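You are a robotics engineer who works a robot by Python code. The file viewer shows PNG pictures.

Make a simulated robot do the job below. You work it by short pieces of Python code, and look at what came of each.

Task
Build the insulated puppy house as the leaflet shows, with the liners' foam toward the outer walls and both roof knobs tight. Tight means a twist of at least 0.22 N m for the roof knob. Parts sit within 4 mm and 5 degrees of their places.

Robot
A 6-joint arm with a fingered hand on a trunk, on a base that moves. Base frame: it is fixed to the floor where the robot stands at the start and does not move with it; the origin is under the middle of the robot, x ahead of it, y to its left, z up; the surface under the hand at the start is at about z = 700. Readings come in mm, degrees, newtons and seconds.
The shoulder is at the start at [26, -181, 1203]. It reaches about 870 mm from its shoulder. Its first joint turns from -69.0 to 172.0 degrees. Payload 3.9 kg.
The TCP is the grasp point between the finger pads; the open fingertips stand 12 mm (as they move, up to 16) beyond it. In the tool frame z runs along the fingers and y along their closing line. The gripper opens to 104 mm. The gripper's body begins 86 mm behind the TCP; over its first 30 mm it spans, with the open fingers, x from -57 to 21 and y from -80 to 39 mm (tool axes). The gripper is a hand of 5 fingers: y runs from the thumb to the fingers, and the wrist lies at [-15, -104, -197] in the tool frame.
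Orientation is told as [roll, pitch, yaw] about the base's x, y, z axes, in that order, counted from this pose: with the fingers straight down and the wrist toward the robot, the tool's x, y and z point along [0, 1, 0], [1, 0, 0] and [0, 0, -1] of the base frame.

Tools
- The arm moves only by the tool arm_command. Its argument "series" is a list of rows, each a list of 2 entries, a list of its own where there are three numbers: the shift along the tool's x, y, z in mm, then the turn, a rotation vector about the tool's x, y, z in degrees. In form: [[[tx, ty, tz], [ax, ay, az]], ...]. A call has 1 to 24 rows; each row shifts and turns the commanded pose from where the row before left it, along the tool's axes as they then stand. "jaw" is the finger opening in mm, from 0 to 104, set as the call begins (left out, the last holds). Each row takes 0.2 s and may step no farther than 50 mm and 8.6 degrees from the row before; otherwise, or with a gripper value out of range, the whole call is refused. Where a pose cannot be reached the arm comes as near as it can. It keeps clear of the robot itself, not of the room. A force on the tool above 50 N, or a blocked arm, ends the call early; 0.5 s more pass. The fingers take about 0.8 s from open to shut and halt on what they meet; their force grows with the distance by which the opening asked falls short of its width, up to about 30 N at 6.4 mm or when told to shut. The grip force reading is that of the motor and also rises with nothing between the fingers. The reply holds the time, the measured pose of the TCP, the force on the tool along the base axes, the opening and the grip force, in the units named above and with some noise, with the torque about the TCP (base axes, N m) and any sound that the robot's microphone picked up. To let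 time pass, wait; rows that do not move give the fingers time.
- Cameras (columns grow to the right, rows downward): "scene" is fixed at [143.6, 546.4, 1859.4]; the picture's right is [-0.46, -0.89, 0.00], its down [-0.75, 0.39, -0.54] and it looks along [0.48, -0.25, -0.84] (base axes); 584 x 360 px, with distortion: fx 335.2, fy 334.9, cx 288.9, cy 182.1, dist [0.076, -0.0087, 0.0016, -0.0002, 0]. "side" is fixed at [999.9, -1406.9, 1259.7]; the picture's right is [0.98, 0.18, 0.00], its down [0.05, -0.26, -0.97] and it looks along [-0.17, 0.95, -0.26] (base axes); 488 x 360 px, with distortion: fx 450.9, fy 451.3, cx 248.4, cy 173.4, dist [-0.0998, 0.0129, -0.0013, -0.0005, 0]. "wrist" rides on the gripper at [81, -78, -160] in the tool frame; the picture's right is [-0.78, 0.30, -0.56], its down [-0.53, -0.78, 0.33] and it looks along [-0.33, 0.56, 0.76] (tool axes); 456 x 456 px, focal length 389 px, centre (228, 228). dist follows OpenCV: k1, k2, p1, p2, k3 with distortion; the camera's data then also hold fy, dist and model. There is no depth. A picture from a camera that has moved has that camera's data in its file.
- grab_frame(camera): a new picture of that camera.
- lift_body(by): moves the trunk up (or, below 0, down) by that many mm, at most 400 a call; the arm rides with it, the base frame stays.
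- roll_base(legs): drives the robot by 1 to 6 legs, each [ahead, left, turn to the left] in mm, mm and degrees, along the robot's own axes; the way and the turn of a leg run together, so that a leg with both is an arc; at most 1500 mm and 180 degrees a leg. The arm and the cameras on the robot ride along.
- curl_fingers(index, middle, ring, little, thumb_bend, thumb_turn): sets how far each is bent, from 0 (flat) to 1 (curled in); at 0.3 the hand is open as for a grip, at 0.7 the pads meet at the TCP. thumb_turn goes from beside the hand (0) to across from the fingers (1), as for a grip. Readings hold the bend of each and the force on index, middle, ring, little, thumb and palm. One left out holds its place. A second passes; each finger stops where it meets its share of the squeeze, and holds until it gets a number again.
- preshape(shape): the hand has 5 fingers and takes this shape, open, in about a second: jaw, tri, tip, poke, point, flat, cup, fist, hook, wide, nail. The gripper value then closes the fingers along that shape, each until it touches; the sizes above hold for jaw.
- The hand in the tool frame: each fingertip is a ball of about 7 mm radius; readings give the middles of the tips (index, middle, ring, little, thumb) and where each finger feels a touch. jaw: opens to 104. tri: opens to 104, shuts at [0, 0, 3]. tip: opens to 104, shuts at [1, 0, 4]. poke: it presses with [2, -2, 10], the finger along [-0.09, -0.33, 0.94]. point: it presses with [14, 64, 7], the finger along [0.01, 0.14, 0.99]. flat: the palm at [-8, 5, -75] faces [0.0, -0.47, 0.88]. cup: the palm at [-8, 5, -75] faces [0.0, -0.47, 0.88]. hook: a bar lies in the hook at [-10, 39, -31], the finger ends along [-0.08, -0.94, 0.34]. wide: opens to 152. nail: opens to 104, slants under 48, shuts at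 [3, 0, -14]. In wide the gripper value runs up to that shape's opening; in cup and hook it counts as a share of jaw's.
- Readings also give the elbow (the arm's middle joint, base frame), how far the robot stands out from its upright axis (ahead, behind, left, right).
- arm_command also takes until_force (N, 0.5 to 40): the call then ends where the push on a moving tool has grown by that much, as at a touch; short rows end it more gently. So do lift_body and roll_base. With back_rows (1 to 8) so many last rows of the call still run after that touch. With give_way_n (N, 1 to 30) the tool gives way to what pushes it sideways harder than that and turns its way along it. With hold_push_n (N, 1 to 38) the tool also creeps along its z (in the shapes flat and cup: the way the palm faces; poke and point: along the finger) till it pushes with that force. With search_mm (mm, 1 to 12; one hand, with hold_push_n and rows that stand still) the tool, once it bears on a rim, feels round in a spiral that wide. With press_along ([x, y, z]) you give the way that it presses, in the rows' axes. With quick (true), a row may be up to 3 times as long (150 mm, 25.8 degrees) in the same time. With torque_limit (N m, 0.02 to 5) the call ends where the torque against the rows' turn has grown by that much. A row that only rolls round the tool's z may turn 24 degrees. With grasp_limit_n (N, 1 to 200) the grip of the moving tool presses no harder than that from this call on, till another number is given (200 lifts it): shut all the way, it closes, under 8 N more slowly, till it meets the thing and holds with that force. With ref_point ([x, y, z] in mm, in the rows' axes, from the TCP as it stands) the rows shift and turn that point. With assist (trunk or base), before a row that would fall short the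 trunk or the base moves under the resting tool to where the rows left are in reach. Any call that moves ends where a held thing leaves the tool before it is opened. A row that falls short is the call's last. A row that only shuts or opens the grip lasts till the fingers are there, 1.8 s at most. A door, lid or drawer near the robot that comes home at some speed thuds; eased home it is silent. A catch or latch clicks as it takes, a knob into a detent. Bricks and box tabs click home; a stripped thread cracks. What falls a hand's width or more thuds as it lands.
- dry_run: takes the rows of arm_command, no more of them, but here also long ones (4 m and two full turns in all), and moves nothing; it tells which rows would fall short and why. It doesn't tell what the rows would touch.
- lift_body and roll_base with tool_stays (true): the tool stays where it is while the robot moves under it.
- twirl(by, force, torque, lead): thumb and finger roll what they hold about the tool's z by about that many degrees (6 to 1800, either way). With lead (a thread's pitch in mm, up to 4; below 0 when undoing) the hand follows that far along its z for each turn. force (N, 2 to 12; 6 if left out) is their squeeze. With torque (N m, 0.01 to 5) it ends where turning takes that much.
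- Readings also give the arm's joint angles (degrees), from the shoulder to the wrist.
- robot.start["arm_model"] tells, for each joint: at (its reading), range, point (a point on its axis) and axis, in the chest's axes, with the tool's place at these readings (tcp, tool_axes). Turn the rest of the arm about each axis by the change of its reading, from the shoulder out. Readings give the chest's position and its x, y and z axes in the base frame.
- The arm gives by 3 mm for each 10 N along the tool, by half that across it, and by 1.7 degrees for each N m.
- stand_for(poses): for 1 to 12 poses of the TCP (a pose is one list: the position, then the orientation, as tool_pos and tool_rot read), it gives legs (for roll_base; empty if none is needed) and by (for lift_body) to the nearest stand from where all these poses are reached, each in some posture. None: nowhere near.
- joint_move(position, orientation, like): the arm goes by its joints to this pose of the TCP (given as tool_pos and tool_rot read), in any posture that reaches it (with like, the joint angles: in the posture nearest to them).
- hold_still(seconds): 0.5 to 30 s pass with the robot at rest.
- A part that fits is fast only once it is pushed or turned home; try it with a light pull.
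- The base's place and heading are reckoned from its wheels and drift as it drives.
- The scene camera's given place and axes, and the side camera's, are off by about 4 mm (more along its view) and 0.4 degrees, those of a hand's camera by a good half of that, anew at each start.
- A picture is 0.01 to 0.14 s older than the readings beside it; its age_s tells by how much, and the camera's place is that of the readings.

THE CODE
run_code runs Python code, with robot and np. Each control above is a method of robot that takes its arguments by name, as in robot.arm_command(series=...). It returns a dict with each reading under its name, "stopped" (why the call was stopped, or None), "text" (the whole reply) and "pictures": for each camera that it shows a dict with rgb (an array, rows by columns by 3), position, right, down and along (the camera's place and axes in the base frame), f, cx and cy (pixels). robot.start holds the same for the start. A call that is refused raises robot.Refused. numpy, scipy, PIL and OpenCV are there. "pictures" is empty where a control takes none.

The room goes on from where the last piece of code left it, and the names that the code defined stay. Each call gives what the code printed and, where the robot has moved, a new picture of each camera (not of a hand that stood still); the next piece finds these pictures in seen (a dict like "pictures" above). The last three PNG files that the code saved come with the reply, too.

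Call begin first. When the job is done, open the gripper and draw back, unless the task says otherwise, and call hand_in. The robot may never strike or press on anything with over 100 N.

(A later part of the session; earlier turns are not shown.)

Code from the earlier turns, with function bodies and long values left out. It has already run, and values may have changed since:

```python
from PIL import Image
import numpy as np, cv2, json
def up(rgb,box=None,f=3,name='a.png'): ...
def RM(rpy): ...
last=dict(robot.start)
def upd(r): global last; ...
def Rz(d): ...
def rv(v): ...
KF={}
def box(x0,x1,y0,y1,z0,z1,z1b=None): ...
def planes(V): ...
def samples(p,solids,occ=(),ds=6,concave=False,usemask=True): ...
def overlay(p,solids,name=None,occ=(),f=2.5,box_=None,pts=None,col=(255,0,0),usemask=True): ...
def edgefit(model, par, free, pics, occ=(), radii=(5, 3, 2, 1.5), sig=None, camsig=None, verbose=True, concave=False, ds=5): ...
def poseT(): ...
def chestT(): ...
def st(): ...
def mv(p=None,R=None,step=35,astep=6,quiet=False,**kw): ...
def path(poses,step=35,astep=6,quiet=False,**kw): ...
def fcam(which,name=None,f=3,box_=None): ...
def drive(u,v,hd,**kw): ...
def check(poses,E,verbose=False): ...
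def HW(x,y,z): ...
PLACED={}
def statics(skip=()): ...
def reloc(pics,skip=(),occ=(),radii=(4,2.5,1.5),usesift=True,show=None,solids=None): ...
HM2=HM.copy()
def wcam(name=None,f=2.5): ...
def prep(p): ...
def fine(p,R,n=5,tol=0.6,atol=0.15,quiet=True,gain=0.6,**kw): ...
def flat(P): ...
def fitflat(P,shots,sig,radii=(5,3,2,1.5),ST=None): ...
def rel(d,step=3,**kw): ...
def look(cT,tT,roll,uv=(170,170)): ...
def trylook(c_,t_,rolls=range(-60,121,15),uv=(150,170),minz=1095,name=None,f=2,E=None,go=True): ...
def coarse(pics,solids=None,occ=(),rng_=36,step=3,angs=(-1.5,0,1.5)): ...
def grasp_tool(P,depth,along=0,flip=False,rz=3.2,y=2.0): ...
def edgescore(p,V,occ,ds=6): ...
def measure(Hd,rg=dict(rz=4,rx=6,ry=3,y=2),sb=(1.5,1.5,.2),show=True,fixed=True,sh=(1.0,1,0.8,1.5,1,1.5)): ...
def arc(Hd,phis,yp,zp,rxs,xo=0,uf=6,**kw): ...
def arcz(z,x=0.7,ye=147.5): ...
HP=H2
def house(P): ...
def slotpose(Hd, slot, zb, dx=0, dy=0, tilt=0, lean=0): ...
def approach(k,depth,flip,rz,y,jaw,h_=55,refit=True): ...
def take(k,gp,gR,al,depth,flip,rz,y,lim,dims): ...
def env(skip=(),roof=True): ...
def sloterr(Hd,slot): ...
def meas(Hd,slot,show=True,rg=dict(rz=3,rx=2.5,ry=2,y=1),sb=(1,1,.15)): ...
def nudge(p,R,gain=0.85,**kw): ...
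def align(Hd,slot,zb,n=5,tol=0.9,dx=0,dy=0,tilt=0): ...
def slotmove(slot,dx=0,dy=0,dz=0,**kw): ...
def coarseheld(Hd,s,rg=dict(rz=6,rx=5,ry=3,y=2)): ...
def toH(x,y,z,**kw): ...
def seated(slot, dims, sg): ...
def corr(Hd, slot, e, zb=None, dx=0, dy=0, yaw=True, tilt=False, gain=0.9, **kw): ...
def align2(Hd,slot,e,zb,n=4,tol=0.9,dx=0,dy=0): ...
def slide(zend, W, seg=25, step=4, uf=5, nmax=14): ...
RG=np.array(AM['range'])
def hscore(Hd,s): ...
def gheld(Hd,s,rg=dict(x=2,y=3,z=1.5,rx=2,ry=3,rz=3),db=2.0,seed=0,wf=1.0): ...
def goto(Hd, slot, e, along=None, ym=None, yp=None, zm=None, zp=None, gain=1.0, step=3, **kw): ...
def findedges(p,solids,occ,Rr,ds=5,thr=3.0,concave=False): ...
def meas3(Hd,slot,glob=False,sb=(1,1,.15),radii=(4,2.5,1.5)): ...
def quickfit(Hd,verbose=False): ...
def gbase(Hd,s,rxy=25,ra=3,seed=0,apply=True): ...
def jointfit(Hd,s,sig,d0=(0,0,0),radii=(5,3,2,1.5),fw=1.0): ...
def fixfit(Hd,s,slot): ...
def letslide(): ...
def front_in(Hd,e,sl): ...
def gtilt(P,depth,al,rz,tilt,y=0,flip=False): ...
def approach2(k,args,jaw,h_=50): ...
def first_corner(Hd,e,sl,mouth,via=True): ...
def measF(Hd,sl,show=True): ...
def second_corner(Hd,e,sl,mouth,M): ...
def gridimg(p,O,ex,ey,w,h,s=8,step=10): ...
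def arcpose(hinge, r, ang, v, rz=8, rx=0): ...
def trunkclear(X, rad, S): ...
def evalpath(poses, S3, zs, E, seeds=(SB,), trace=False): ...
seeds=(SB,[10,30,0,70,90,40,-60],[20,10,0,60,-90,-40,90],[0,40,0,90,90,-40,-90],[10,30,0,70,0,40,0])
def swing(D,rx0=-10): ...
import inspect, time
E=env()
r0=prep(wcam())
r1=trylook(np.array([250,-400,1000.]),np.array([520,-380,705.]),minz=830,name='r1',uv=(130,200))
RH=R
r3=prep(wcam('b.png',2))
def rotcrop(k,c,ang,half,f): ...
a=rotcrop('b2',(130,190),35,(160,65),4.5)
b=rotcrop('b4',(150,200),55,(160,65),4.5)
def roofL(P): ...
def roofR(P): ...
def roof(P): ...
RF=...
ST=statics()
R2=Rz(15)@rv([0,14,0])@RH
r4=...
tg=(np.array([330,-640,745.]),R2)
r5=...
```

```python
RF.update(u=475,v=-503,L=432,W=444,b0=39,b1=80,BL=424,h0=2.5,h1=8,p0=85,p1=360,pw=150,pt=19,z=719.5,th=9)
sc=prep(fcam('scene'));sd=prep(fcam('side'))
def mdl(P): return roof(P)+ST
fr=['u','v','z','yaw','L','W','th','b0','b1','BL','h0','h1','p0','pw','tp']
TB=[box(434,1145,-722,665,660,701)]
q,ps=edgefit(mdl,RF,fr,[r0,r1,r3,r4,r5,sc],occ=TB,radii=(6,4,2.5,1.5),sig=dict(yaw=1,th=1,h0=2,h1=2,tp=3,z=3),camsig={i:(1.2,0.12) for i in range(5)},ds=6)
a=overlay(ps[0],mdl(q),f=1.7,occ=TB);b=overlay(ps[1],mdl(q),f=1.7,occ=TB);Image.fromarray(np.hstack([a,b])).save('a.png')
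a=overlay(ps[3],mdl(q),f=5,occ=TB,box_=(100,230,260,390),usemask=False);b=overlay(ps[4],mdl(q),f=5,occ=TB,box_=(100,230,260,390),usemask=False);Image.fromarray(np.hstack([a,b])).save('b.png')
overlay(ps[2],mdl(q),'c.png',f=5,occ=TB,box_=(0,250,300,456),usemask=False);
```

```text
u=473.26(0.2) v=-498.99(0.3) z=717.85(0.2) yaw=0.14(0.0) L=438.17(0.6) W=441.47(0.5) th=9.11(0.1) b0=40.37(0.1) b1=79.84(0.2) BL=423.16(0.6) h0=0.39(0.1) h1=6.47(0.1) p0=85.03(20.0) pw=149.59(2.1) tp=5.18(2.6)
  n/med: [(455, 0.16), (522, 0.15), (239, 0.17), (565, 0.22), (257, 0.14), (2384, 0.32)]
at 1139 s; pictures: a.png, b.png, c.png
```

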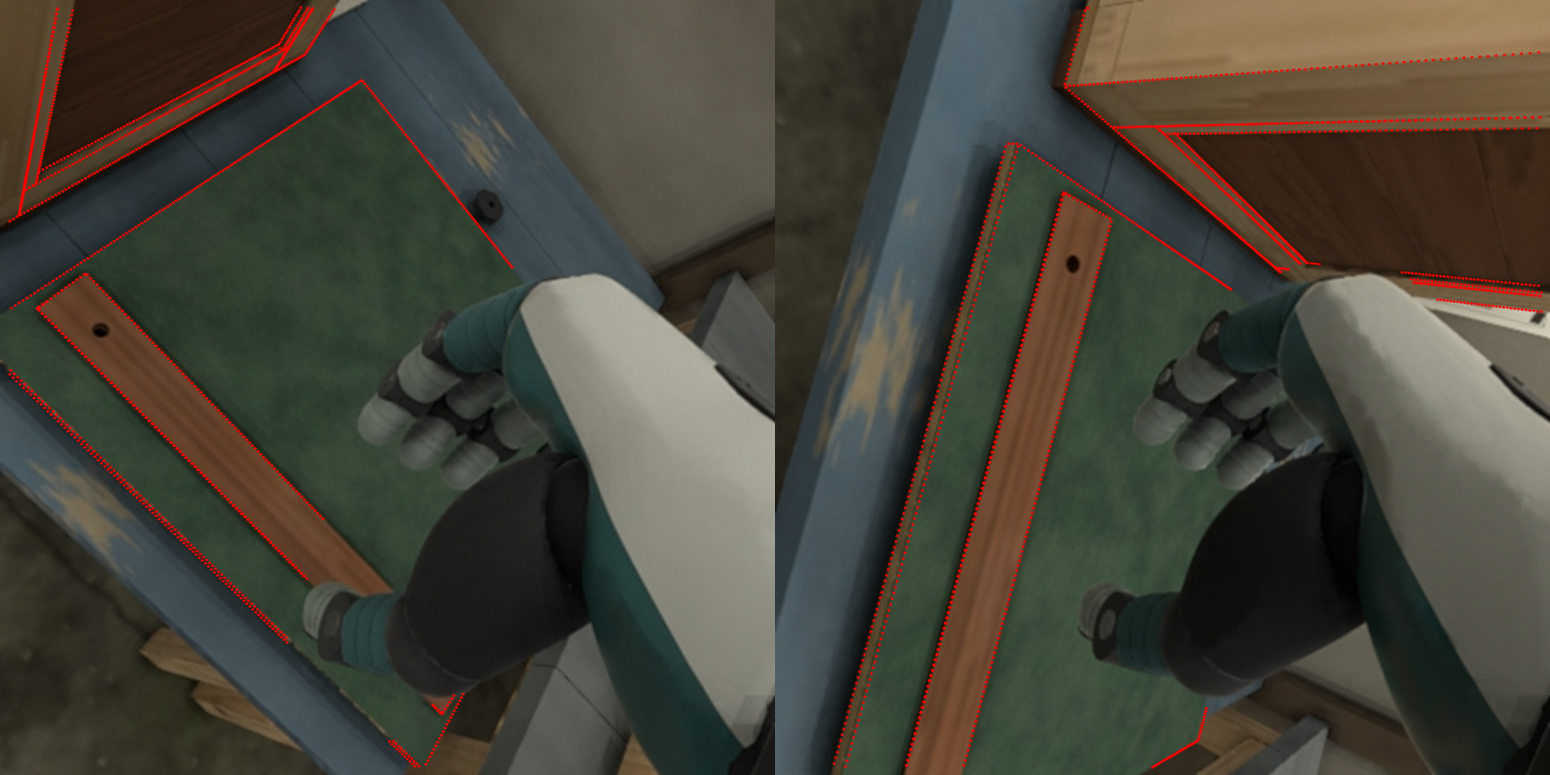

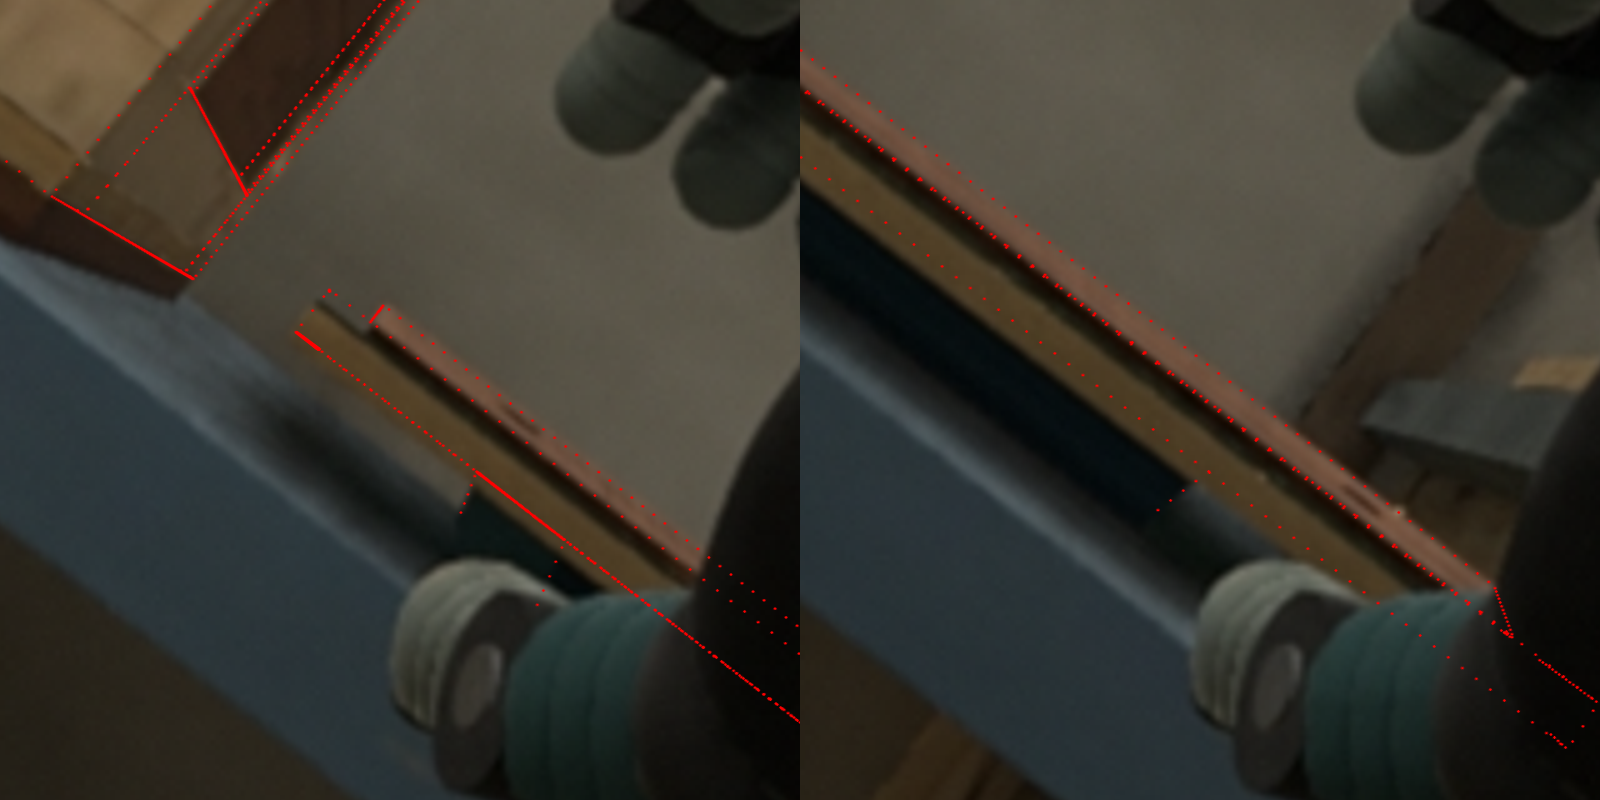

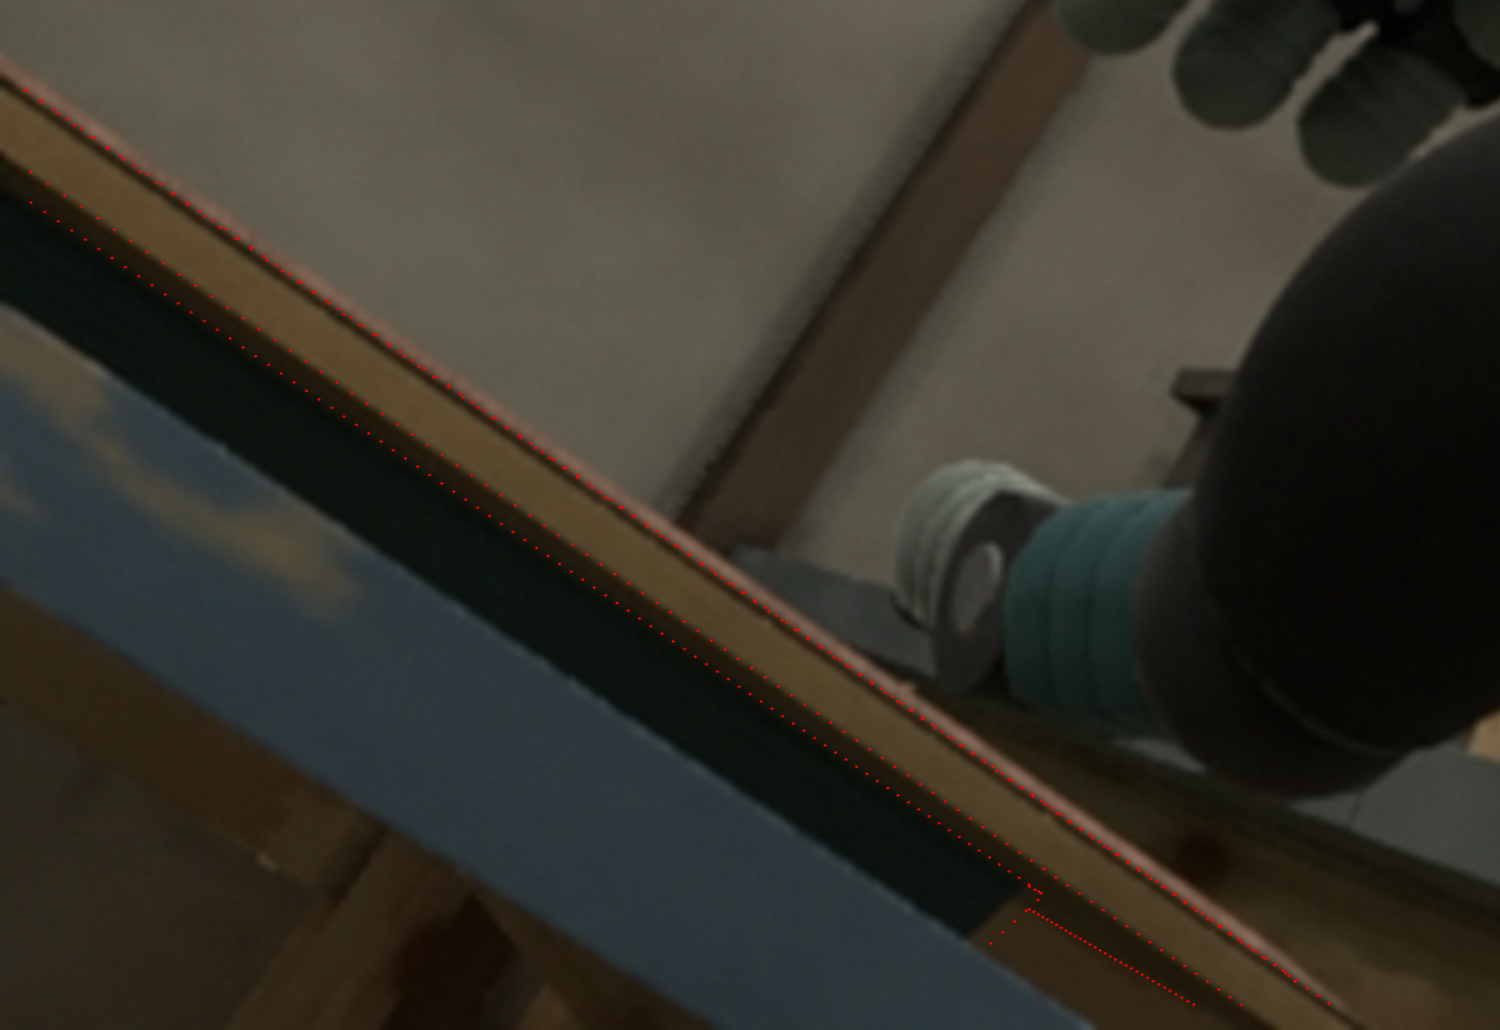

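```python
RF.update(q);RF.update(z=716.3,th=8.7,h0=2.6,h1=8.4,pw=148,pt=15.3,tp=5,u=474.5)
def mdl(P):
    P=dict(P);P['pt']=P['z']-701.2;return roof(P)+ST
for p in (r3,r4,r5): p['mask']=HM2
q,ps=edgefit(mdl,RF,fr,[r0,r1,r3,r4,r5,sc],occ=TB,radii=(2,1.5,1.2),sig=dict(yaw=1,th=0.5,h0=0.5,h1=0.5,tp=3,z=1),camsig={i:(1.2,0.12) for i in range(5)},ds=4)
a=overlay(ps[0],mdl(q),f=1.7,occ=TB);b=overlay(ps[1],mdl(q),f=1.7,occ=TB);Image.fromarray(np.hstack([a,b])).save('a.png')
a=overlay(ps[3],mdl(q),f=5,occ=TB,box_=(100,230,260,390),usemask=False);b=overlay(ps[4],mdl(q),f=5,occ=TB,box_=(100,230,260,390),usemask=False);Image.fromarray(np.hstack([a,b])).save('b.png')
zt=q['z']+q['th']+(q['h0']+q['h1'])/2
a=gridimg(ps[0],[q['u']+90,q['v']+230,zt],[0,-1,0],[-1,0,0],80,100,s=8);b=gridimg(ps[1],[q['u']+90,q['v']+230,zt],[0,-1,0],[-1,0,0],80,100,s=8);Image.fromarray(np.hstack([a,b])).save('c.png')
```

```text
u=474.65(0.1) v=-500.06(0.2) z=715.35(0.2) yaw=0.09(0.0) L=440.49(0.5) W=446.02(0.4) th=7.86(0.1) b0=39.15(0.1) b1=79.38(0.1) BL=426.39(0.5) h0=2.85(0.1) h1=8.09(0.1) p0=25.88(3.6) pw=143.40(0.9) tp=3.45(1.6)
  n/med: [(677, 0.14), (787, 0.16), (420, 0.11), (816, 0.23), (385, 0.16), (3540, 0.31)]
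at 1139 s; pictures: a.png, b.png, c.png
```

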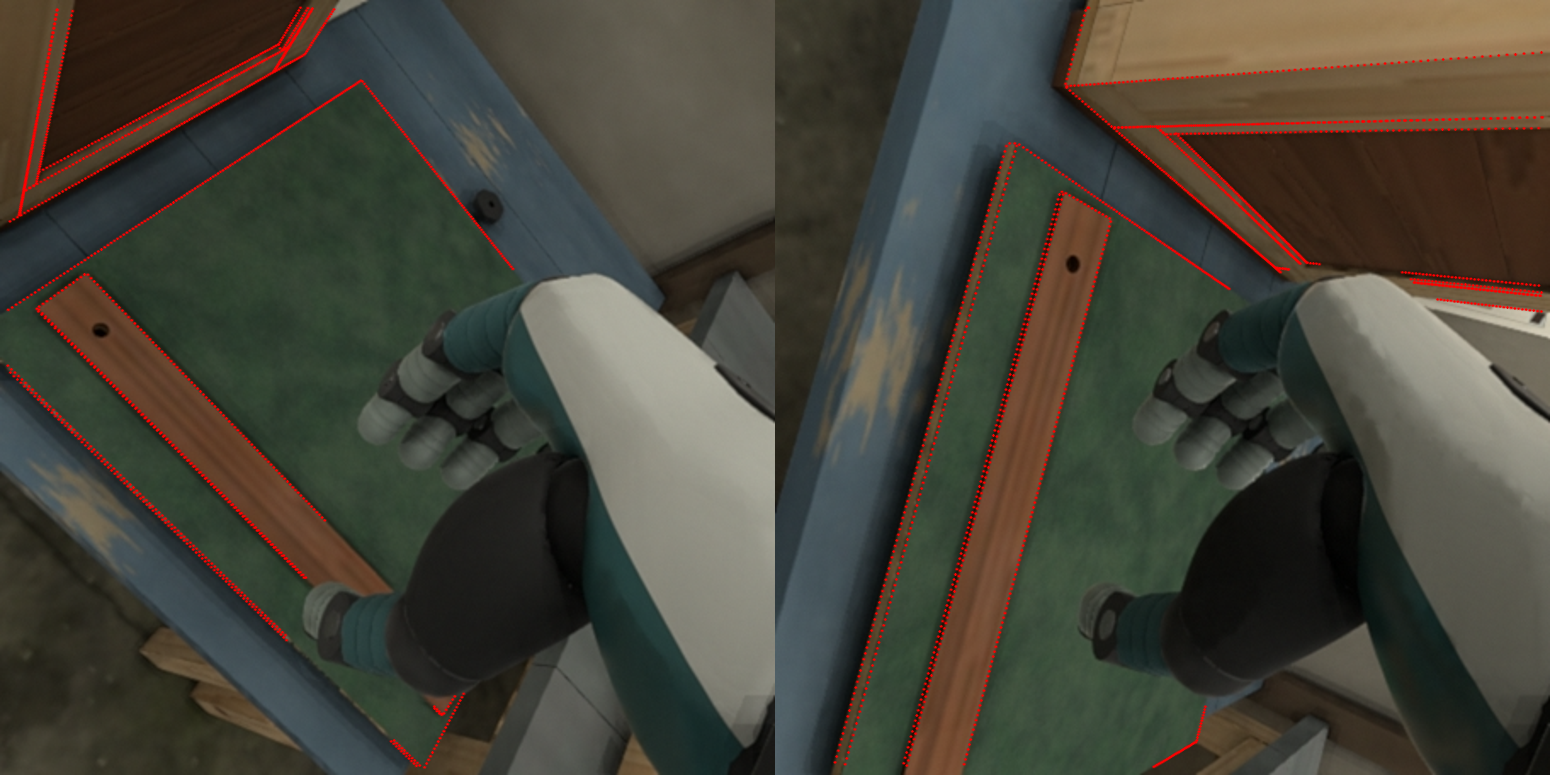

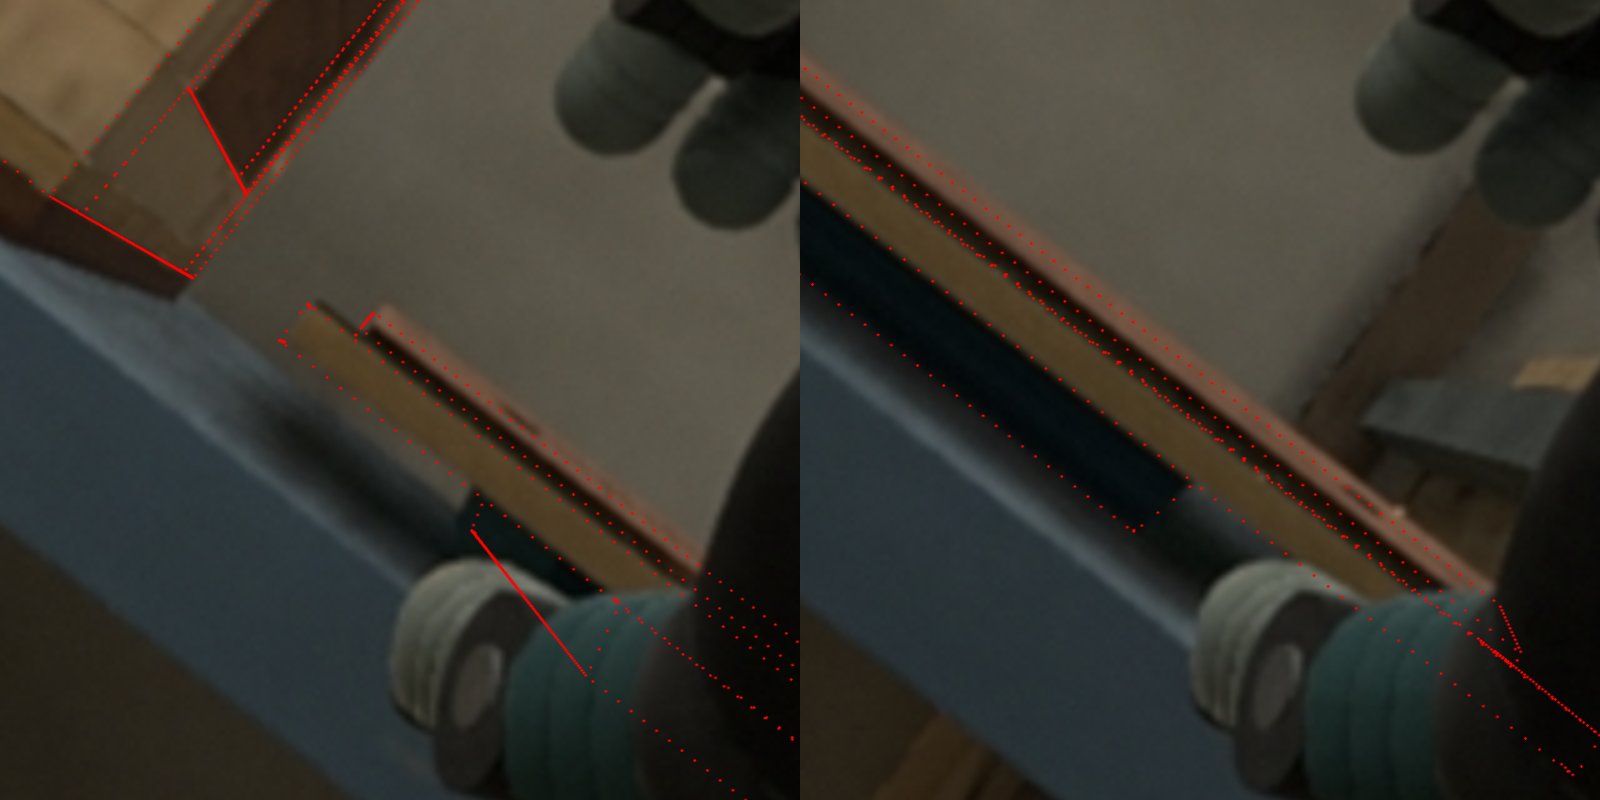

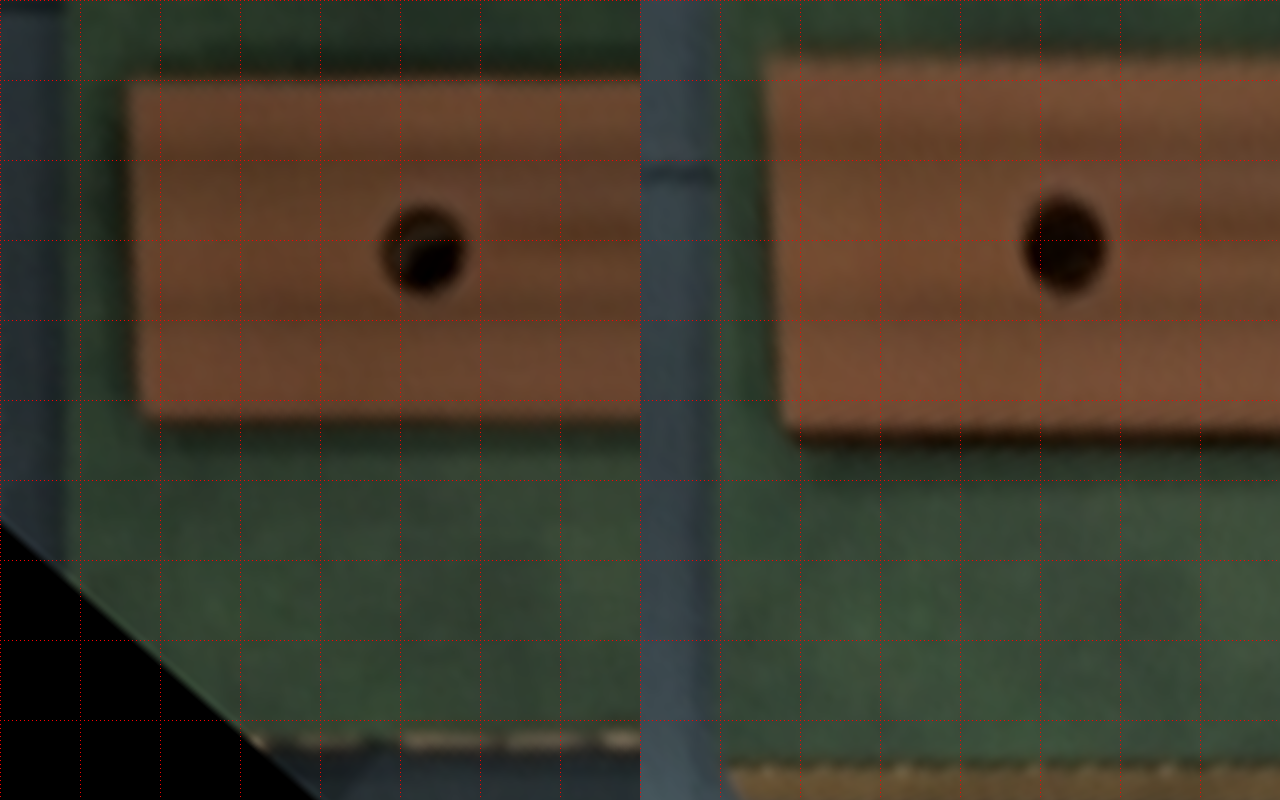

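```python
RF.update(u=474.3,v=-499.5,z=716.2,yaw=0.1,L=440,W=444,th=8.3,b0=39.5,b1=79.5,BL=424.5,h0=2.5,h1=8.1,p0=85,p1=360,pw=149,pt=15,tp=4)
def toHV(V): return (V-HW(0,0,0))@Rz(HP['yaw'])
for k,V in PLACED.items():
    v=toHV(V);print(k,v.min(0),v.max(0))
for V in house(HP):
    v=toHV(V);print(v.min(0),v.max(0))
print(HP)
up(KF['d2']['rgb'],(90,110,230,250),6,'a.png')
```

```text
floor [-140.2 -150.1  740. ] [139.9 150.  746. ]
linB [-140.8  158.   745. ] [ 140.7  178.1 1020. ]
linA [-140.7 -178.1  745. ] [ 140.8 -158.  1020. ]
backliner [ 147.9 -150.2  745. ] [167.9 150.2 976.4]
wall1 [-140.6 -194.4  745. ] [ 140.6 -184.8 1019.9]
wall2 [-140.6  184.8  745. ] [ 140.6  194.4 1019.9]
backwall [ 174.6 -150.3  745. ] [184.4 150.3 976.6]
door [-184.5 -150.4  745. ] [-174.5  150.4 1025.4]
[-190.4 -152.   710. ] [-141.9  152.   745. ]
[-141.9 -200.5  710. ] [ 141.9 -152.   745. ]
[-190.4 -200.5  710. ] [-141.9 -152.  1025.4]
[-190.4 -200.5 1018.6] [-141.9 -152.  1030.1]
[-141.9 -200.5  745. ] [-132.2 -195.1 1018.2]
[-141.9 -200.5 1016.8] [-132.2 -195.1 1023.2]
[-141.9 -184.1  745. ] [-132.2 -178.7 1018.2]
[-141.9 -184.1 1016.8] [-132.2 -178.7 1023.2]
[-141.9 -157.4  745. ] [-132.2 -152.  1018.2]
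[-141.9 -157.4 1016.8] [-132.2 -152.  1023.2]
[-190.4 -152.   745. ] [-185.  -142.3 1025. ]
[-190.4 -152.  1024.2] [-185.  -142.3 1029.8]
[-174. -152.  745.] [-141.9 -142.3 1022.7]
[-174.  -152.  1018.2] [-141.9 -142.3 1027.5]
[-190.4  152.   710. ] [-141.9  200.5 1025.4]
[-190.4  152.  1018.6] [-141.9  200.5 1030.1]
[-141.9  195.1  745. ] [-132.2  200.5 1018.2]
[-141.9  195.1 1016.8] [-132.2  200.5 1023.2]
[-141.9  178.7  745. ] [-132.2  184.1 1018.2]
[-141.9  178.7 1016.8] [-132.2  184.1 1023.2]
[-141.9  152.   745. ] [-132.2  157.4 1018.2]
[-141.9  152.  1016.8] [-132.2  157.4 1023.2]
[-190.4  142.3  745. ] [-185.  152. 1025.]
[-190.4  142.3 1024.2] [-185.   152.  1029.8]
[-174.   142.3  745. ] [-141.9  152.  1022.7]
[-174.   142.3 1018.2] [-141.9  152.  1027.5]
[ 141.9 -152.   710. ] [190.4 152.  745. ]
[-141.9  152.   710. ] [141.9 200.5 745. ]
[ 141.9 -200.5  710. ] [ 190.4 -152.   978.7]
[ 141.9 -200.5  971.9] [ 190.4 -152.   983.5]
[ 132.2 -200.5  745. ] [ 141.9 -195.1  979.7]
[ 132.2 -200.5  978.3] [ 141.9 -195.1  984.7]
[ 132.2 -184.1  745. ] [ 141.9 -178.7  979.7]
[ 132.2 -184.1  978.3] [ 141.9 -178.7  984.7]
[ 132.2 -157.4  745. ] [ 141.9 -152.   979.7]
[ 132.2 -157.4  978.3] [ 141.9 -152.   984.7]
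[ 185. -152.  745.] [ 190.4 -142.3  972.3]
[ 185.  -152.   971.5] [ 190.4 -142.3  977.1]
[ 168.6 -152.   745. ] [ 174.  -142.3  974.6]
[ 168.6 -152.   973.8] [ 174.  -142.3  979.4]
[ 141.9 -152.   745. ] [ 147.3 -142.3  978.3]
[ 141.9 -152.   977.6] [ 147.3 -142.3  983.1]
[141.9 152.  710. ] [190.4 200.5 978.7]
[141.9 152.  971.9] [190.4 200.5 983.5]
[132.2 195.1 745. ] [141.9 200.5 979.7]
[132.2 195.1 978.3] [141.9 200.5 984.7]
[132.2 178.7 745. ] [141.9 184.1 979.7]
[132.2 178.7 978.3] [141.9 184.1 984.7]
[132.2 152.  745. ] [141.9 157.4 979.7]
[132.2 152.  978.3] [141.9 157.4 984.7]
[185.  142.3 745. ] [190.4 152.  972.3]
[185.  142.3 971.5] [190.4 152.  977.1]
[168.6 142.3 745. ] [174.  152.  974.6]
[168.6 142.3 973.8] [174.  152.  979.4]
[141.9 142.3 745. ] [147.3 152.  978.3]
[141.9 142.3 977.6] [147.3 152.  983.1]
{'cx': np.float64(697.3820343720209), 'cy': np.float64(-23.656663896463904), 'yaw': np.float64(0.207760148904781), 'Lu': np.float64(380.7975073305759), 'Lv': np.float64(401.03978603293996), 'a': np.float64(48.51553125372026), 'zr': np.float64(744.9744032878899), 'zb': 710, 'zf': 720, 'zt': np.float64(1026.9560996827538), 'sl': np.float64(14.040115160239754), 't': np.float64(5.431075281545365), 'd': np.float64(9.705575839941645), 'g1': np.float64(10.981457651989473), 'dz': np.float64(0.3719888638464635), 'c': np.float64(1.5571083341720418), 'zF': np.float64(1022.6991735290487), 'zB': np.float64(974.6555094013526), 'ch': 5}
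at 1139 s; pictures: a.png
```

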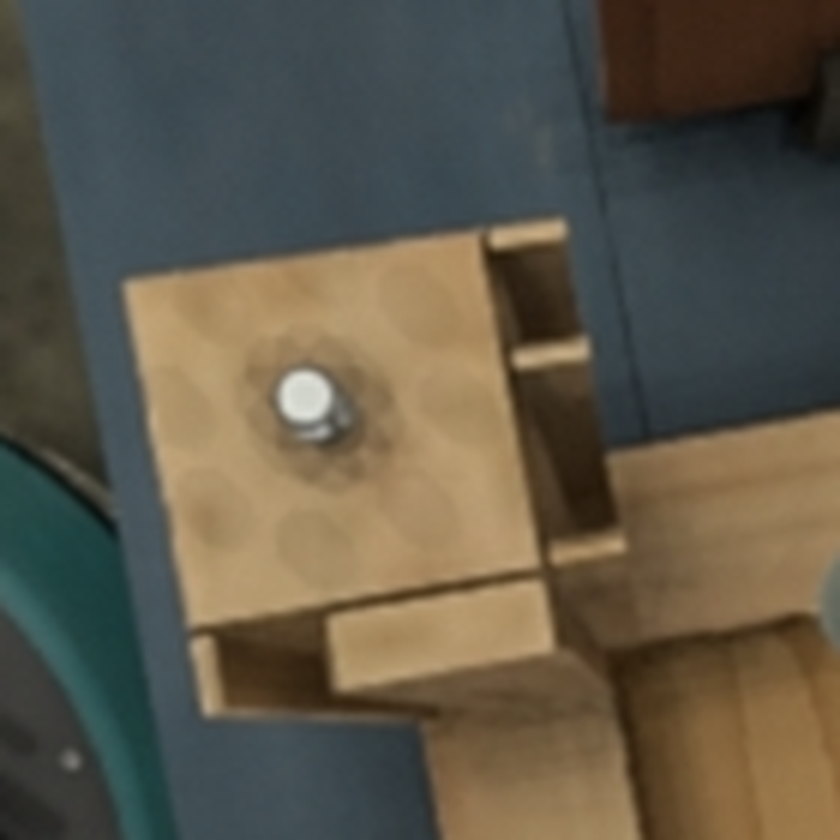

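```python
E=env(roof=False)
def tab(poses,zs,us,vs,hs,top=6,sd=None):
    S=np.array([(u,v,h_) for u in us for v in vs for h_ in hs],float)
    s,m,c=evalpath(poses,S,zs if hasattr(zs,'__len__') else [zs]*len(poses),E,seeds=sd or [seeds[0],[0,24,0,97,-105,-46,111]])
    o=np.argsort(-s)[:top];print([(tuple(S[i].astype(int).tolist()),round(m[i]),round(c[i])) for i in o],'n ok',(s>8).sum());return S,s
def down(a,o=20,rx=-8,v=-24): return arcpose((892,981),415-o,a,v,rx=rx)
for z in (1354,1280,1200):
  for rng in ([90,75,60],[90,70,45],[60,45,30,8],[45,30,8]):
    print(z,rng,end=' ');tab([down(a) for a in rng],z,range(-400,161,80),range(-300,401,100),range(0,91,15),top=4)
```

```text
1354 [90, 75, 60] [((160, -200, 45), -1, 13), ((160, -300, 60), -3, 52), ((160, -100, 30), -2, -8), ((160, -300, 75), -5, 199)] n ok 0
1354 [90, 70, 45] [((160, 0, 30), -5, 159), ((160, 100, 15), -5, 267), ((160, 100, 45), -6, 249), ((80, -300, 90), -7, 265)] n ok 0
1354 [60, 45, 30, 8] [((-160, 0, 45), 30, 50), ((-160, -300, 75), 33, 43), ((-160, 100, 30), 22, 50), ((-80, 100, 30), 21, 50)] n ok 5
1354 [45, 30, 8] [((-320, -100, 60), 29, 50), ((-160, -300, 75), 34, 43), ((-240, 0, 45), 31, 50), ((-160, 0, 45), 30, 50)] n ok 18
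1280 [90, 75, 60] [((160, 300, 45), -6, 266), ((80, -200, 90), -6, 265), ((80, 100, 75), -6, 266), ((160, -200, 60), -7, 185)] n ok 0
1280 [90, 70, 45] [((160, 300, 45), -6, 266), ((80, -200, 90), -6, 265), ((80, 100, 75), -6, 266), ((160, -300, 75), -6, 169)] n ok 0
1280 [60, 45, 30, 8] [((-160, 100, 30), 27, 50), ((-160, -300, 75), 24, 50), ((-160, -200, 60), 31, 34), ((-80, -300, 75), 16, 15)] n ok 4
1280 [45, 30, 8] [((-320, 0, 45), 23, 50), ((-320, -100, 60), 35, 50), ((-240, 0, 45), 36, 50), ((-160, 100, 30), 27, 50)] n ok 19
1200 [90, 75, 60] [((160, -200, 90), -7, 182), ((160, -100, 60), -11, 171), ((160, -200, 75), -12, 205), ((160, -100, 75), -13, 175)] n ok 0
1200 [90, 70, 45] [((160, -200, 90), -11, 171), ((160, -200, 75), -12, 205), ((160, 100, 45), -14, 251), ((160, -100, 75), -17, 165)] n ok 0
1200 [60, 45, 30, 8] [((-160, -200, 60), 15, 50), ((-160, -100, 45), 14, 29), ((-80, 200, 15), 14, 50), ((-80, -300, 75), 14, 43)] n ok 5
1200 [45, 30, 8] [((-320, 0, 45), 27, 50), ((-240, -200, 60), 42, 50), ((-160, -200, 60), 27, 50), ((-160, -300, 75), 26, 50)] n ok 17
at 1139 s; pictures: none, as the robot has not moved
```

```python
print(RG)
for S in [(160,-200,45),(80,0,30),(40,-100,45)]:
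    print(S);evalpath([down(a) for a in [45,60,75,82,90]],[S],[1354]*5,E,seeds=[seeds[0]],trace=True)
```

```text
[[ -66.  170.]
 [ -23.  147.]
 [   0.    0.]
 [   2.  144.]
 [-164.  164.]
 [-115.  115.]
 [-172.  172.]]
(160, -200, 45)
   [ 612.7  -24.  1260.3] 1354 [ 17. -61.   0. 126. -81. -47.  -1.] m -38 c -135
(80, 0, 30)
   [ 612.7  -24.  1260.3] 1354 [ 27. -12.   0. 140. -32. -90.  -8.] m 4 c -64
   [ 694.5  -24.  1323.1] 1354 [  52.    8.    0.  117.  -14. -112.    5.] m 3 c 86
   [ 789.8  -24.  1362.5] 1354 [  73.   14.    0.   79.   -4. -109.    7.] m 6 c 163
   [ 837.   -24.  1372.2] 1354 [  87.   14.    0.   50.   -4. -100.    6.] m 15 c 213
   [ 892.  -24. 1376.] 1354 [110.  14.   0.   2.  -7. -81.   4.] m -99 c 294
(40, -100, 45)
   [ 612.7  -24.  1260.3] 1354 [ 28.  -0.   0. 131. -38. -90.   8.] m 13 c -19
   [ 694.5  -24.  1323.1] 1354 [  51.   18.    0.  110.  -16. -109.   15.] m 6 c 103
   [ 789.8  -24.  1362.5] 1354 [  75.   22.    0.   71.   -7. -105.   13.] m 10 c 189
   [ 837.   -24.  1372.2] 1354 [ 93.  22.   0.  37. -10. -93.  11.] m 17 c 246
   [ 892.  -24. 1376.] 1354 [113.  22.   0.   2. -13. -77.   9.] m -99 c 311
at 1139 s; pictures: none, as the robot has not moved
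```

```python
def down(a,o=20,rx=10,v=-24): return arcpose((892,981),415-o,a,v,rx=rx)
for rng in ([90,80,70],[90,75,60],[70,60,45,30],[60,45,30,8],[45,30,8]):
    print(rng,end=' ');tab([down(a) for a in rng],1354,range(-440,161,40),range(-300,301,50),range(0,91,15),top=6,sd=[seeds[0]])
print('hang high');tab([arcpose((892,z),415,90,-24,rx=10) for z in (1070,1000,935)],1354,range(-40,161,40),range(-300,301,50),range(0,91,15),top=6,sd=[seeds[0]]);
```

```text
[90, 80, 70] [((80, -150, 45), 19, 100), ((40, 0, 45), 19, 92), ((120, 250, 15), 19, 134), ((120, -300, 60), 18, 93), ((120, -200, 45), 18, 66), ((120, 200, 15), 17, 107)] n ok 45
[90, 75, 60] [((80, 0, 30), 17, 39), ((80, -250, 60), 17, 62), ((40, -50, 45), 14, 64), ((120, -300, 60), 18, 27), ((80, -100, 45), 14, 51), ((40, -150, 60), 14, 45)] n ok 17
[70, 60, 45, 30] [((-120, 100, 30), 28, 118), ((-120, 50, 30), 22, 53), ((-120, -150, 60), 35, 99), ((-120, -200, 60), 36, 51), ((-80, -50, 45), 27, 55), ((-80, -300, 75), 32, 69)] n ok 27
[60, 45, 30, 8] [((-160, -300, 75), 28, 48), ((-200, 0, 45), 22, 48), ((-200, -50, 45), 25, 46), ((-160, 0, 45), 27, 48), ((-200, -150, 60), 34, 48), ((-240, -150, 60), 23, 48)] n ok 39
[45, 30, 8] [((-200, 0, 45), 22, 48), ((-200, -50, 45), 25, 46), ((-200, -200, 60), 27, 47), ((-200, -150, 60), 34, 48), ((-160, 0, 45), 27, 48), ((-160, -300, 75), 28, 48)] n ok 42
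hang high
[((160, -100, 30), 18, 146), ((160, 100, 15), 18, 158), ((120, 50, 30), 18, 185), ((160, 150, 15), 17, 170), ((160, -200, 45), 17, 161), ((120, 100, 30), 17, 196)] n ok 38
at 1139 s; pictures: none, as the robot has not moved
```

```python
VR=-499.5
def upz(a,uT,rx=10,zh=705,r=415,v=VR): return arcpose((uT+r*np.cos(np.radians(a)),zh),r,a,v,rx=rx)
AA=[0,10,20,30,45,60,75,90]
for uend in (470,520,580):
  for zs in ([1100,1100,1150,1220,1300,1354,1354,1354],[1000,1000,1070,1140,1230,1300,1340,1354],[1200,1200,1230,1280,1354,1354,1354,1354]):
    ps=[upz(0,340,3,720)]+[upz(a,410+(uend-410)*max(0,a-15)/75,min(10,3+a/2),720 if a==0 else 708) for a in AA]
    print(uend,zs[0],end=' ');tab(ps,[zs[0]]+zs,range(-480,-199,40),range(-750,-299,50),range(15,76,15),top=5,sd=[[5,19,0,66,-130,-58,142]])
```

```text
470 1100 [((-280, -450, 45), 13, 41), ((-320, -600, 60), 11, 37), ((-280, -600, 60), 24, 20), ((-320, -500, 45), 10, 33), ((-280, -500, 45), 16, 18)] n ok 6
470 1000 [((-240, -400, 30), 22, 58), ((-240, -500, 45), 28, 49), ((-360, -700, 60), 26, 57), ((-320, -450, 45), 25, 61), ((-400, -600, 60), 25, 61)] n ok 55
470 1200 [((-200, -300, 30), -6, 28), ((-200, -300, 45), -7, 31), ((-200, -300, 60), -7, 27), ((-240, -400, 75), -8, 20), ((-200, -450, 75), -8, 7)] n ok 0
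520 1100 [((-240, -450, 45), 18, 31), ((-320, -550, 60), 16, 52), ((-280, -450, 45), 13, 41), ((-320, -600, 60), 11, 37), ((-280, -600, 60), 24, 20)] n ok 8
520 1000 [((-200, -350, 30), 22, 61), ((-240, -500, 45), 33, 49), ((-240, -400, 30), 22, 58), ((-240, -600, 60), 25, 46), ((-280, -600, 60), 36, 61)] n ok 43
520 1200 [((-200, -300, 30), -6, 28), ((-200, -300, 45), -7, 31), ((-200, -300, 60), -7, 27), ((-240, -400, 75), -8, 20), ((-200, -450, 75), -8, 7)] n ok 0
580 1100 [((-280, -550, 60), 23, 38), ((-280, -700, 75), 18, 32), ((-240, -450, 45), 18, 31), ((-320, -550, 60), 16, 52), ((-240, -400, 45), 14, 57)] n ok 12
580 1000 [((-200, -350, 30), 22, 61), ((-240, -450, 45), 32, 61), ((-240, -500, 45), 37, 49), ((-240, -600, 60), 36, 46), ((-280, -600, 60), 36, 61)] n ok 28
580 1200 [((-200, -300, 30), -6, 28), ((-200, -300, 45), -7, 31), ((-200, -300, 60), -7, 27), ((-240, -400, 75), -8, 20), ((-200, -450, 75), -8, 7)] n ok 0
at 1139 s; pictures: none, as the robot has not moved
```

```python
S0=(-270,-500,45)
for z in (1000,1080,1150,1220):
  for t in (0,10):
    Rv=RM([0,0,0])@rv([-t,0,0]);ps=[(np.array([510,-488,800.]),Rv),(np.array([510,-488,736.]),Rv),(np.array([415,-488,736.]),Rv),(np.array([415,-488,800.]),Rv)]
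    print(z,t,[np.round(x,0) for x in evalpath(ps,[S0],[z]*4,E,seeds=[seeds[0]])])
zs=[1000,1000,1070,1140,1230,1300,1340,1354];uend=520
ps=[upz(0,340,3,720)]+[upz(a,410+(uend-410)*max(0,a-15)/75,min(10,3+a/2),720 if a==0 else 708) for a in AA]+[arcpose((520,850),415,90,VR,rx=10),arcpose((520,1000),415,90,VR,rx=10),arcpose((520,1070),415,90,VR,rx=10)]
evalpath(ps,[S0],[zs[0]]+zs+[1354]*3,E,seeds=[[5,19,0,66,-130,-58,142]],trace=True)
```

```text
1000 0 [array([8.]), array([8.]), array([69.])]
1000 10 [array([16.]), array([16.]), array([69.])]
1080 0 [array([19.]), array([19.]), array([69.])]
1080 10 [array([22.]), array([26.]), array([69.])]
1150 0 [array([22.]), array([29.]), array([69.])]
1150 10 [array([22.]), array([37.]), array([60.])]
1220 0 [array([22.]), array([29.]), array([52.])]
1220 10 [array([17.]), array([35.]), array([32.])]
   [ 340.  -499.5  720. ] 1000 [ -11.   30.    0.   88. -119.  -70.  132.] m 40 c 57
   [ 410.  -499.5  720. ] 1000 [  -1.   33.    0.   76. -119.  -67.  138.] m 34 c 61
   [ 410.  -499.5  780.1] 1000 [  -6.   40.    0.   92. -103.  -61.  124.] m 48 c 93
   [ 417.3 -499.5  849.9] 1070 [ -7.  41.   0.  96. -92. -55. 116.] m 47 c 110
   [ 432.  -499.5  915.5] 1140 [ -7.  41.   0.  99. -77. -50. 104.] m 42 c 111
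   [ 454.  -499.5 1001.4] 1230 [ -2.  40.   0. 102. -48. -48.  79.] m 40 c 109
   [ 476.  -499.5 1067.4] 1300 [  6.  40.   0. 102. -21. -55.  56.] m 42 c 114
   [ 498.  -499.5 1108.9] 1340 [ 19.  40.   0.  97.   0. -67.  40.] m 47 c 130
   [ 520.  -499.5 1123. ] 1354 [ 34.  38.   0.  83.  12. -78.  28.] m 37 c 147
   [ 520.  -499.5 1265. ] 1354 [ 54.  37.   0.  81.   9. -94.  18.] m 21 c 178
   [ 520.  -499.5 1415. ] 1354 [  84.   30.    0.   61.   -4. -100.    5.] m 15 c 233
   [ 520.  -499.5 1485. ] 1354 [101.  26.   0.  43. -12. -96.   2.] m 19 c 278
at 1139 s; pictures: none, as the robot has not moved
```

```python
E=env()
Rv=RM([0,0,0])@rv([-8,0,0])
ps=[(np.array([340,-600,850.]),R2),(np.array([390,-520,900.]),RM([0,0,0])@rv([-45,0,0])),(np.array([440,-510,900.]),RM([0,0,0])@rv([-15,0,0]))]
if check(ps,E):
    path(ps,jaw=104);drive(-270,-500,45);print(chestT()[0])
    tg=(np.array([470,-450,930.]),Rz(15)@RM([0,0,0])@rv([-10,0,0]))
    if check([tg],E):
        mv(*tg);upd(robot.hold_still(seconds=0.6));w=prep(wcam())
        o=coarse([w],solids=ST+roof(RF),rng_=15,step=2.5,angs=(-1,0,1));o=reloc(o,show='a.png',usesift=False,solids=ST+roof(RF))
```

```text
check: margin 8 err 0.0 clear 137 ('table', 14) qend [ 37.  32.   0.  95.   0. -83.  36.]
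T pos [ 438.9 -509.2  902.2] rot [  0.2 -15.    0.3] F [-0.7  0.  -0.4] M [0.0, 0.0, -0.01] open 97.2 grip 0.0 ff [0.0, 0.1, 0.0, 0.0, 0.0, 0.0] q [ 36  33   0  97   1 -83  37] stop None
T pos [ 498.1 -450.8  902.3] rot [  0.2 -14.9   3.5] F [-0.5  0.6  0. ] M [-0.01, 0.03, 0.02] open 97.2 grip 0.0 ff [0.0, 0.0, 0.0, 0.0, 0.1, 0.0] q [ 36  33   0  96   1 -83  36] stop None
base [-267.5 -501.3   44.7]
[-253.  -495.6 1118.6]
check: margin 25 err 0.0 clear 175 ('post-1-1', 13) qend [ 37.  40.   0. 104.  18. -90.  31.]
T pos [ 472.  -448.8  928.7] rot [  0.2 -10.   15. ] F [0.8 0.5 0.1] M [0.0, 0.0, 0.01] open 97.2 grip 0.0 ff [0.1, 0.1, 0.1, 0.0, 0.1, 0.1] q [ 36  40   0 104  18 -89  31] stop None
coarse [(642, [-2.5, 2.5, 0.0]), (580, [-2.5, 0.0, 0.0])] median 219
x=1.09(0.6) y=-2.16(1.3) a=0.10(0.1)
  n/med: [(284, 0.16)]
base [-269.  -500.8   44.8]
at 1147 s; pictures: scene, wrist, side, a.png
```

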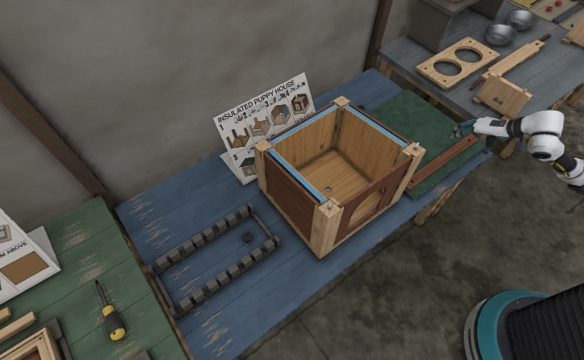

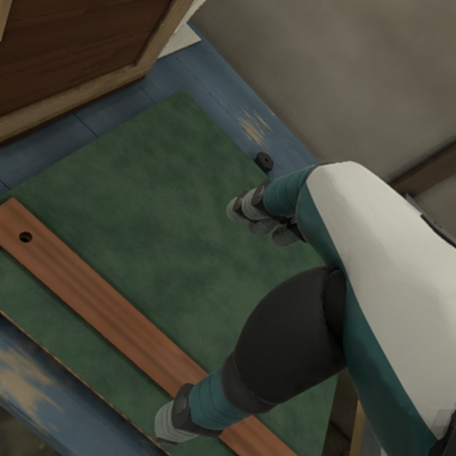

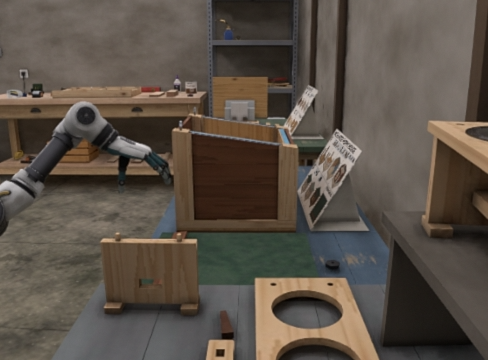

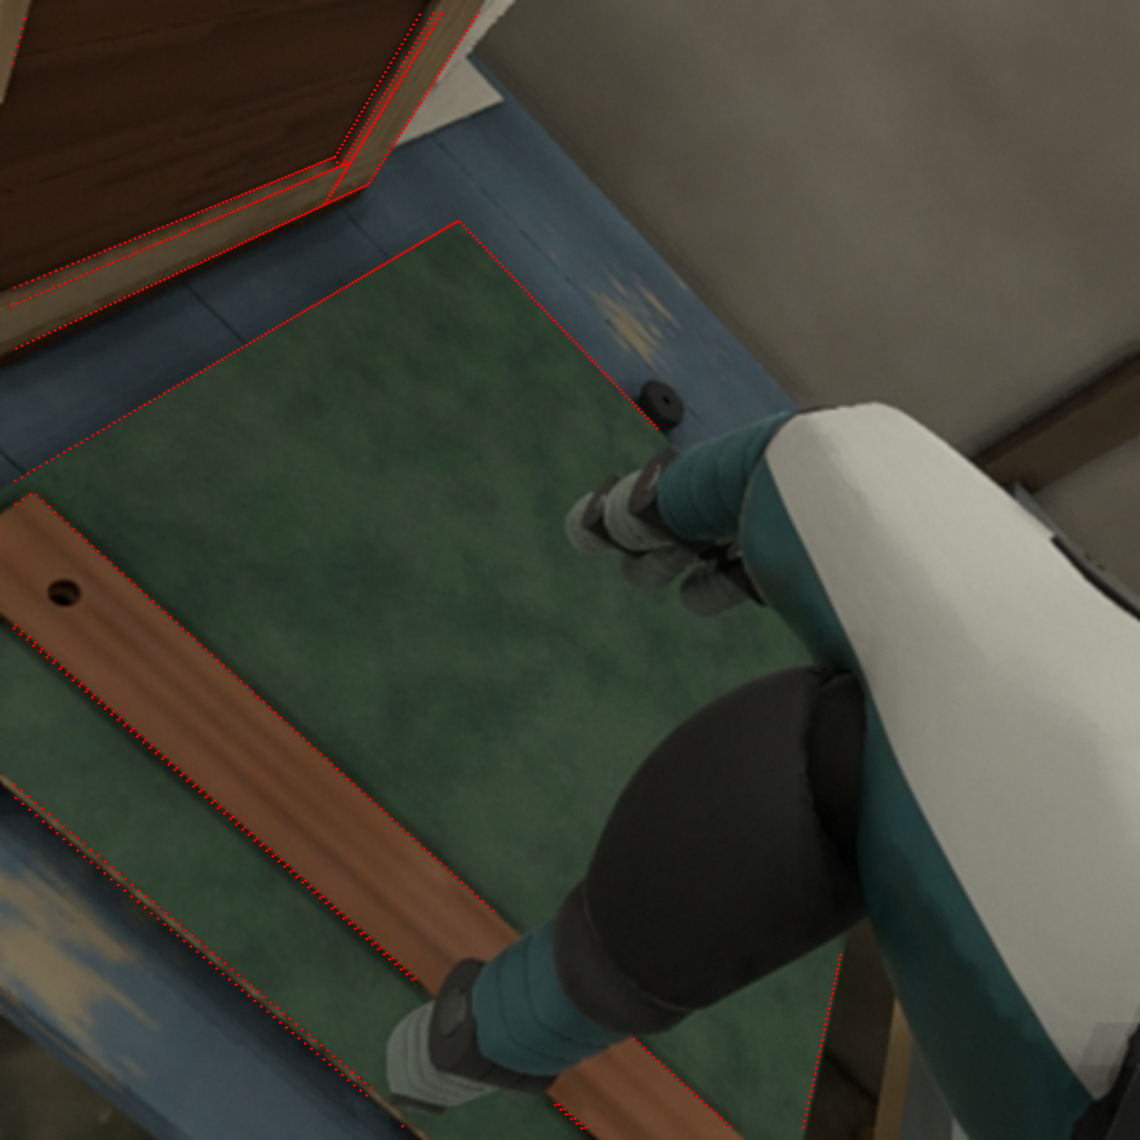

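```python
Rk=RM([0,0,0])@rv([0,4,0])
print(last['fingertips']);tips=np.array(last['fingertips'],float) if not isinstance(last['fingertips'],dict) else np.array(list(last['fingertips'].values()))
print((tips@Rk.T).round(1))
ps=[(np.array([513,-488.5,790.]),Rk),(np.array([513,-488.5,745.]),Rk)]
if check(ps,env(roof=False)):
    path(ps,quiet=True);fine(*ps[-1],n=2,tol=1,atol=.4);st()
    rel([0,0,-14],step=1.5,until_force=1.5);print(poseT()[0]);up(wcam()['rgb'],None,2,'a.png')
```

```text
[[6.1, 57.4, 3.9], [-12.5, 59.7, 3.4], [-27.1, 58.3, 0.2], [-42.9, 56.8, -18.8], [0.4, -59.2, 2.3]]
[[ 57.4   6.4  -3.5]
 [ 59.7 -12.2  -4.3]
 [ 58.3 -27.   -2.1]
 [ 56.8 -44.1  15.8]
 [-59.2   0.6  -2.3]]
check: margin 25 err 0.0 clear 77 ('table', 14) qend [ 32.  35.   0.  75.  13. -71.  39.]
T pos [ 513.3 -489.1  747.1] rot [4.3 0.1 0. ] F [-0.6  0.8 -0.6] M [-0.02, 0.0, -0.02] open 97.2 grip 0.1 ff [0.0, 0.1, 0.0, 0.0, 0.0, 0.1] q [ 32  35   0  76  13 -70  39] stop None
   | mean force: [0.38, 0.05, -0.15]
H [-184.9 -466.7  738.7] rot [ 3.9 -0.3  0.1] F [-0.4 -1.3  1.9] M [-0.06, -0.12, 0.0] op 98.0 ff [0.1, 2.1, 0.0, 0.1, 0.0, 0.0] stopped in row 8: the force on the tool 
[ 514.2 -491.   738.7]
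at 1154 s; pictures: scene, wrist, side, a.png
```

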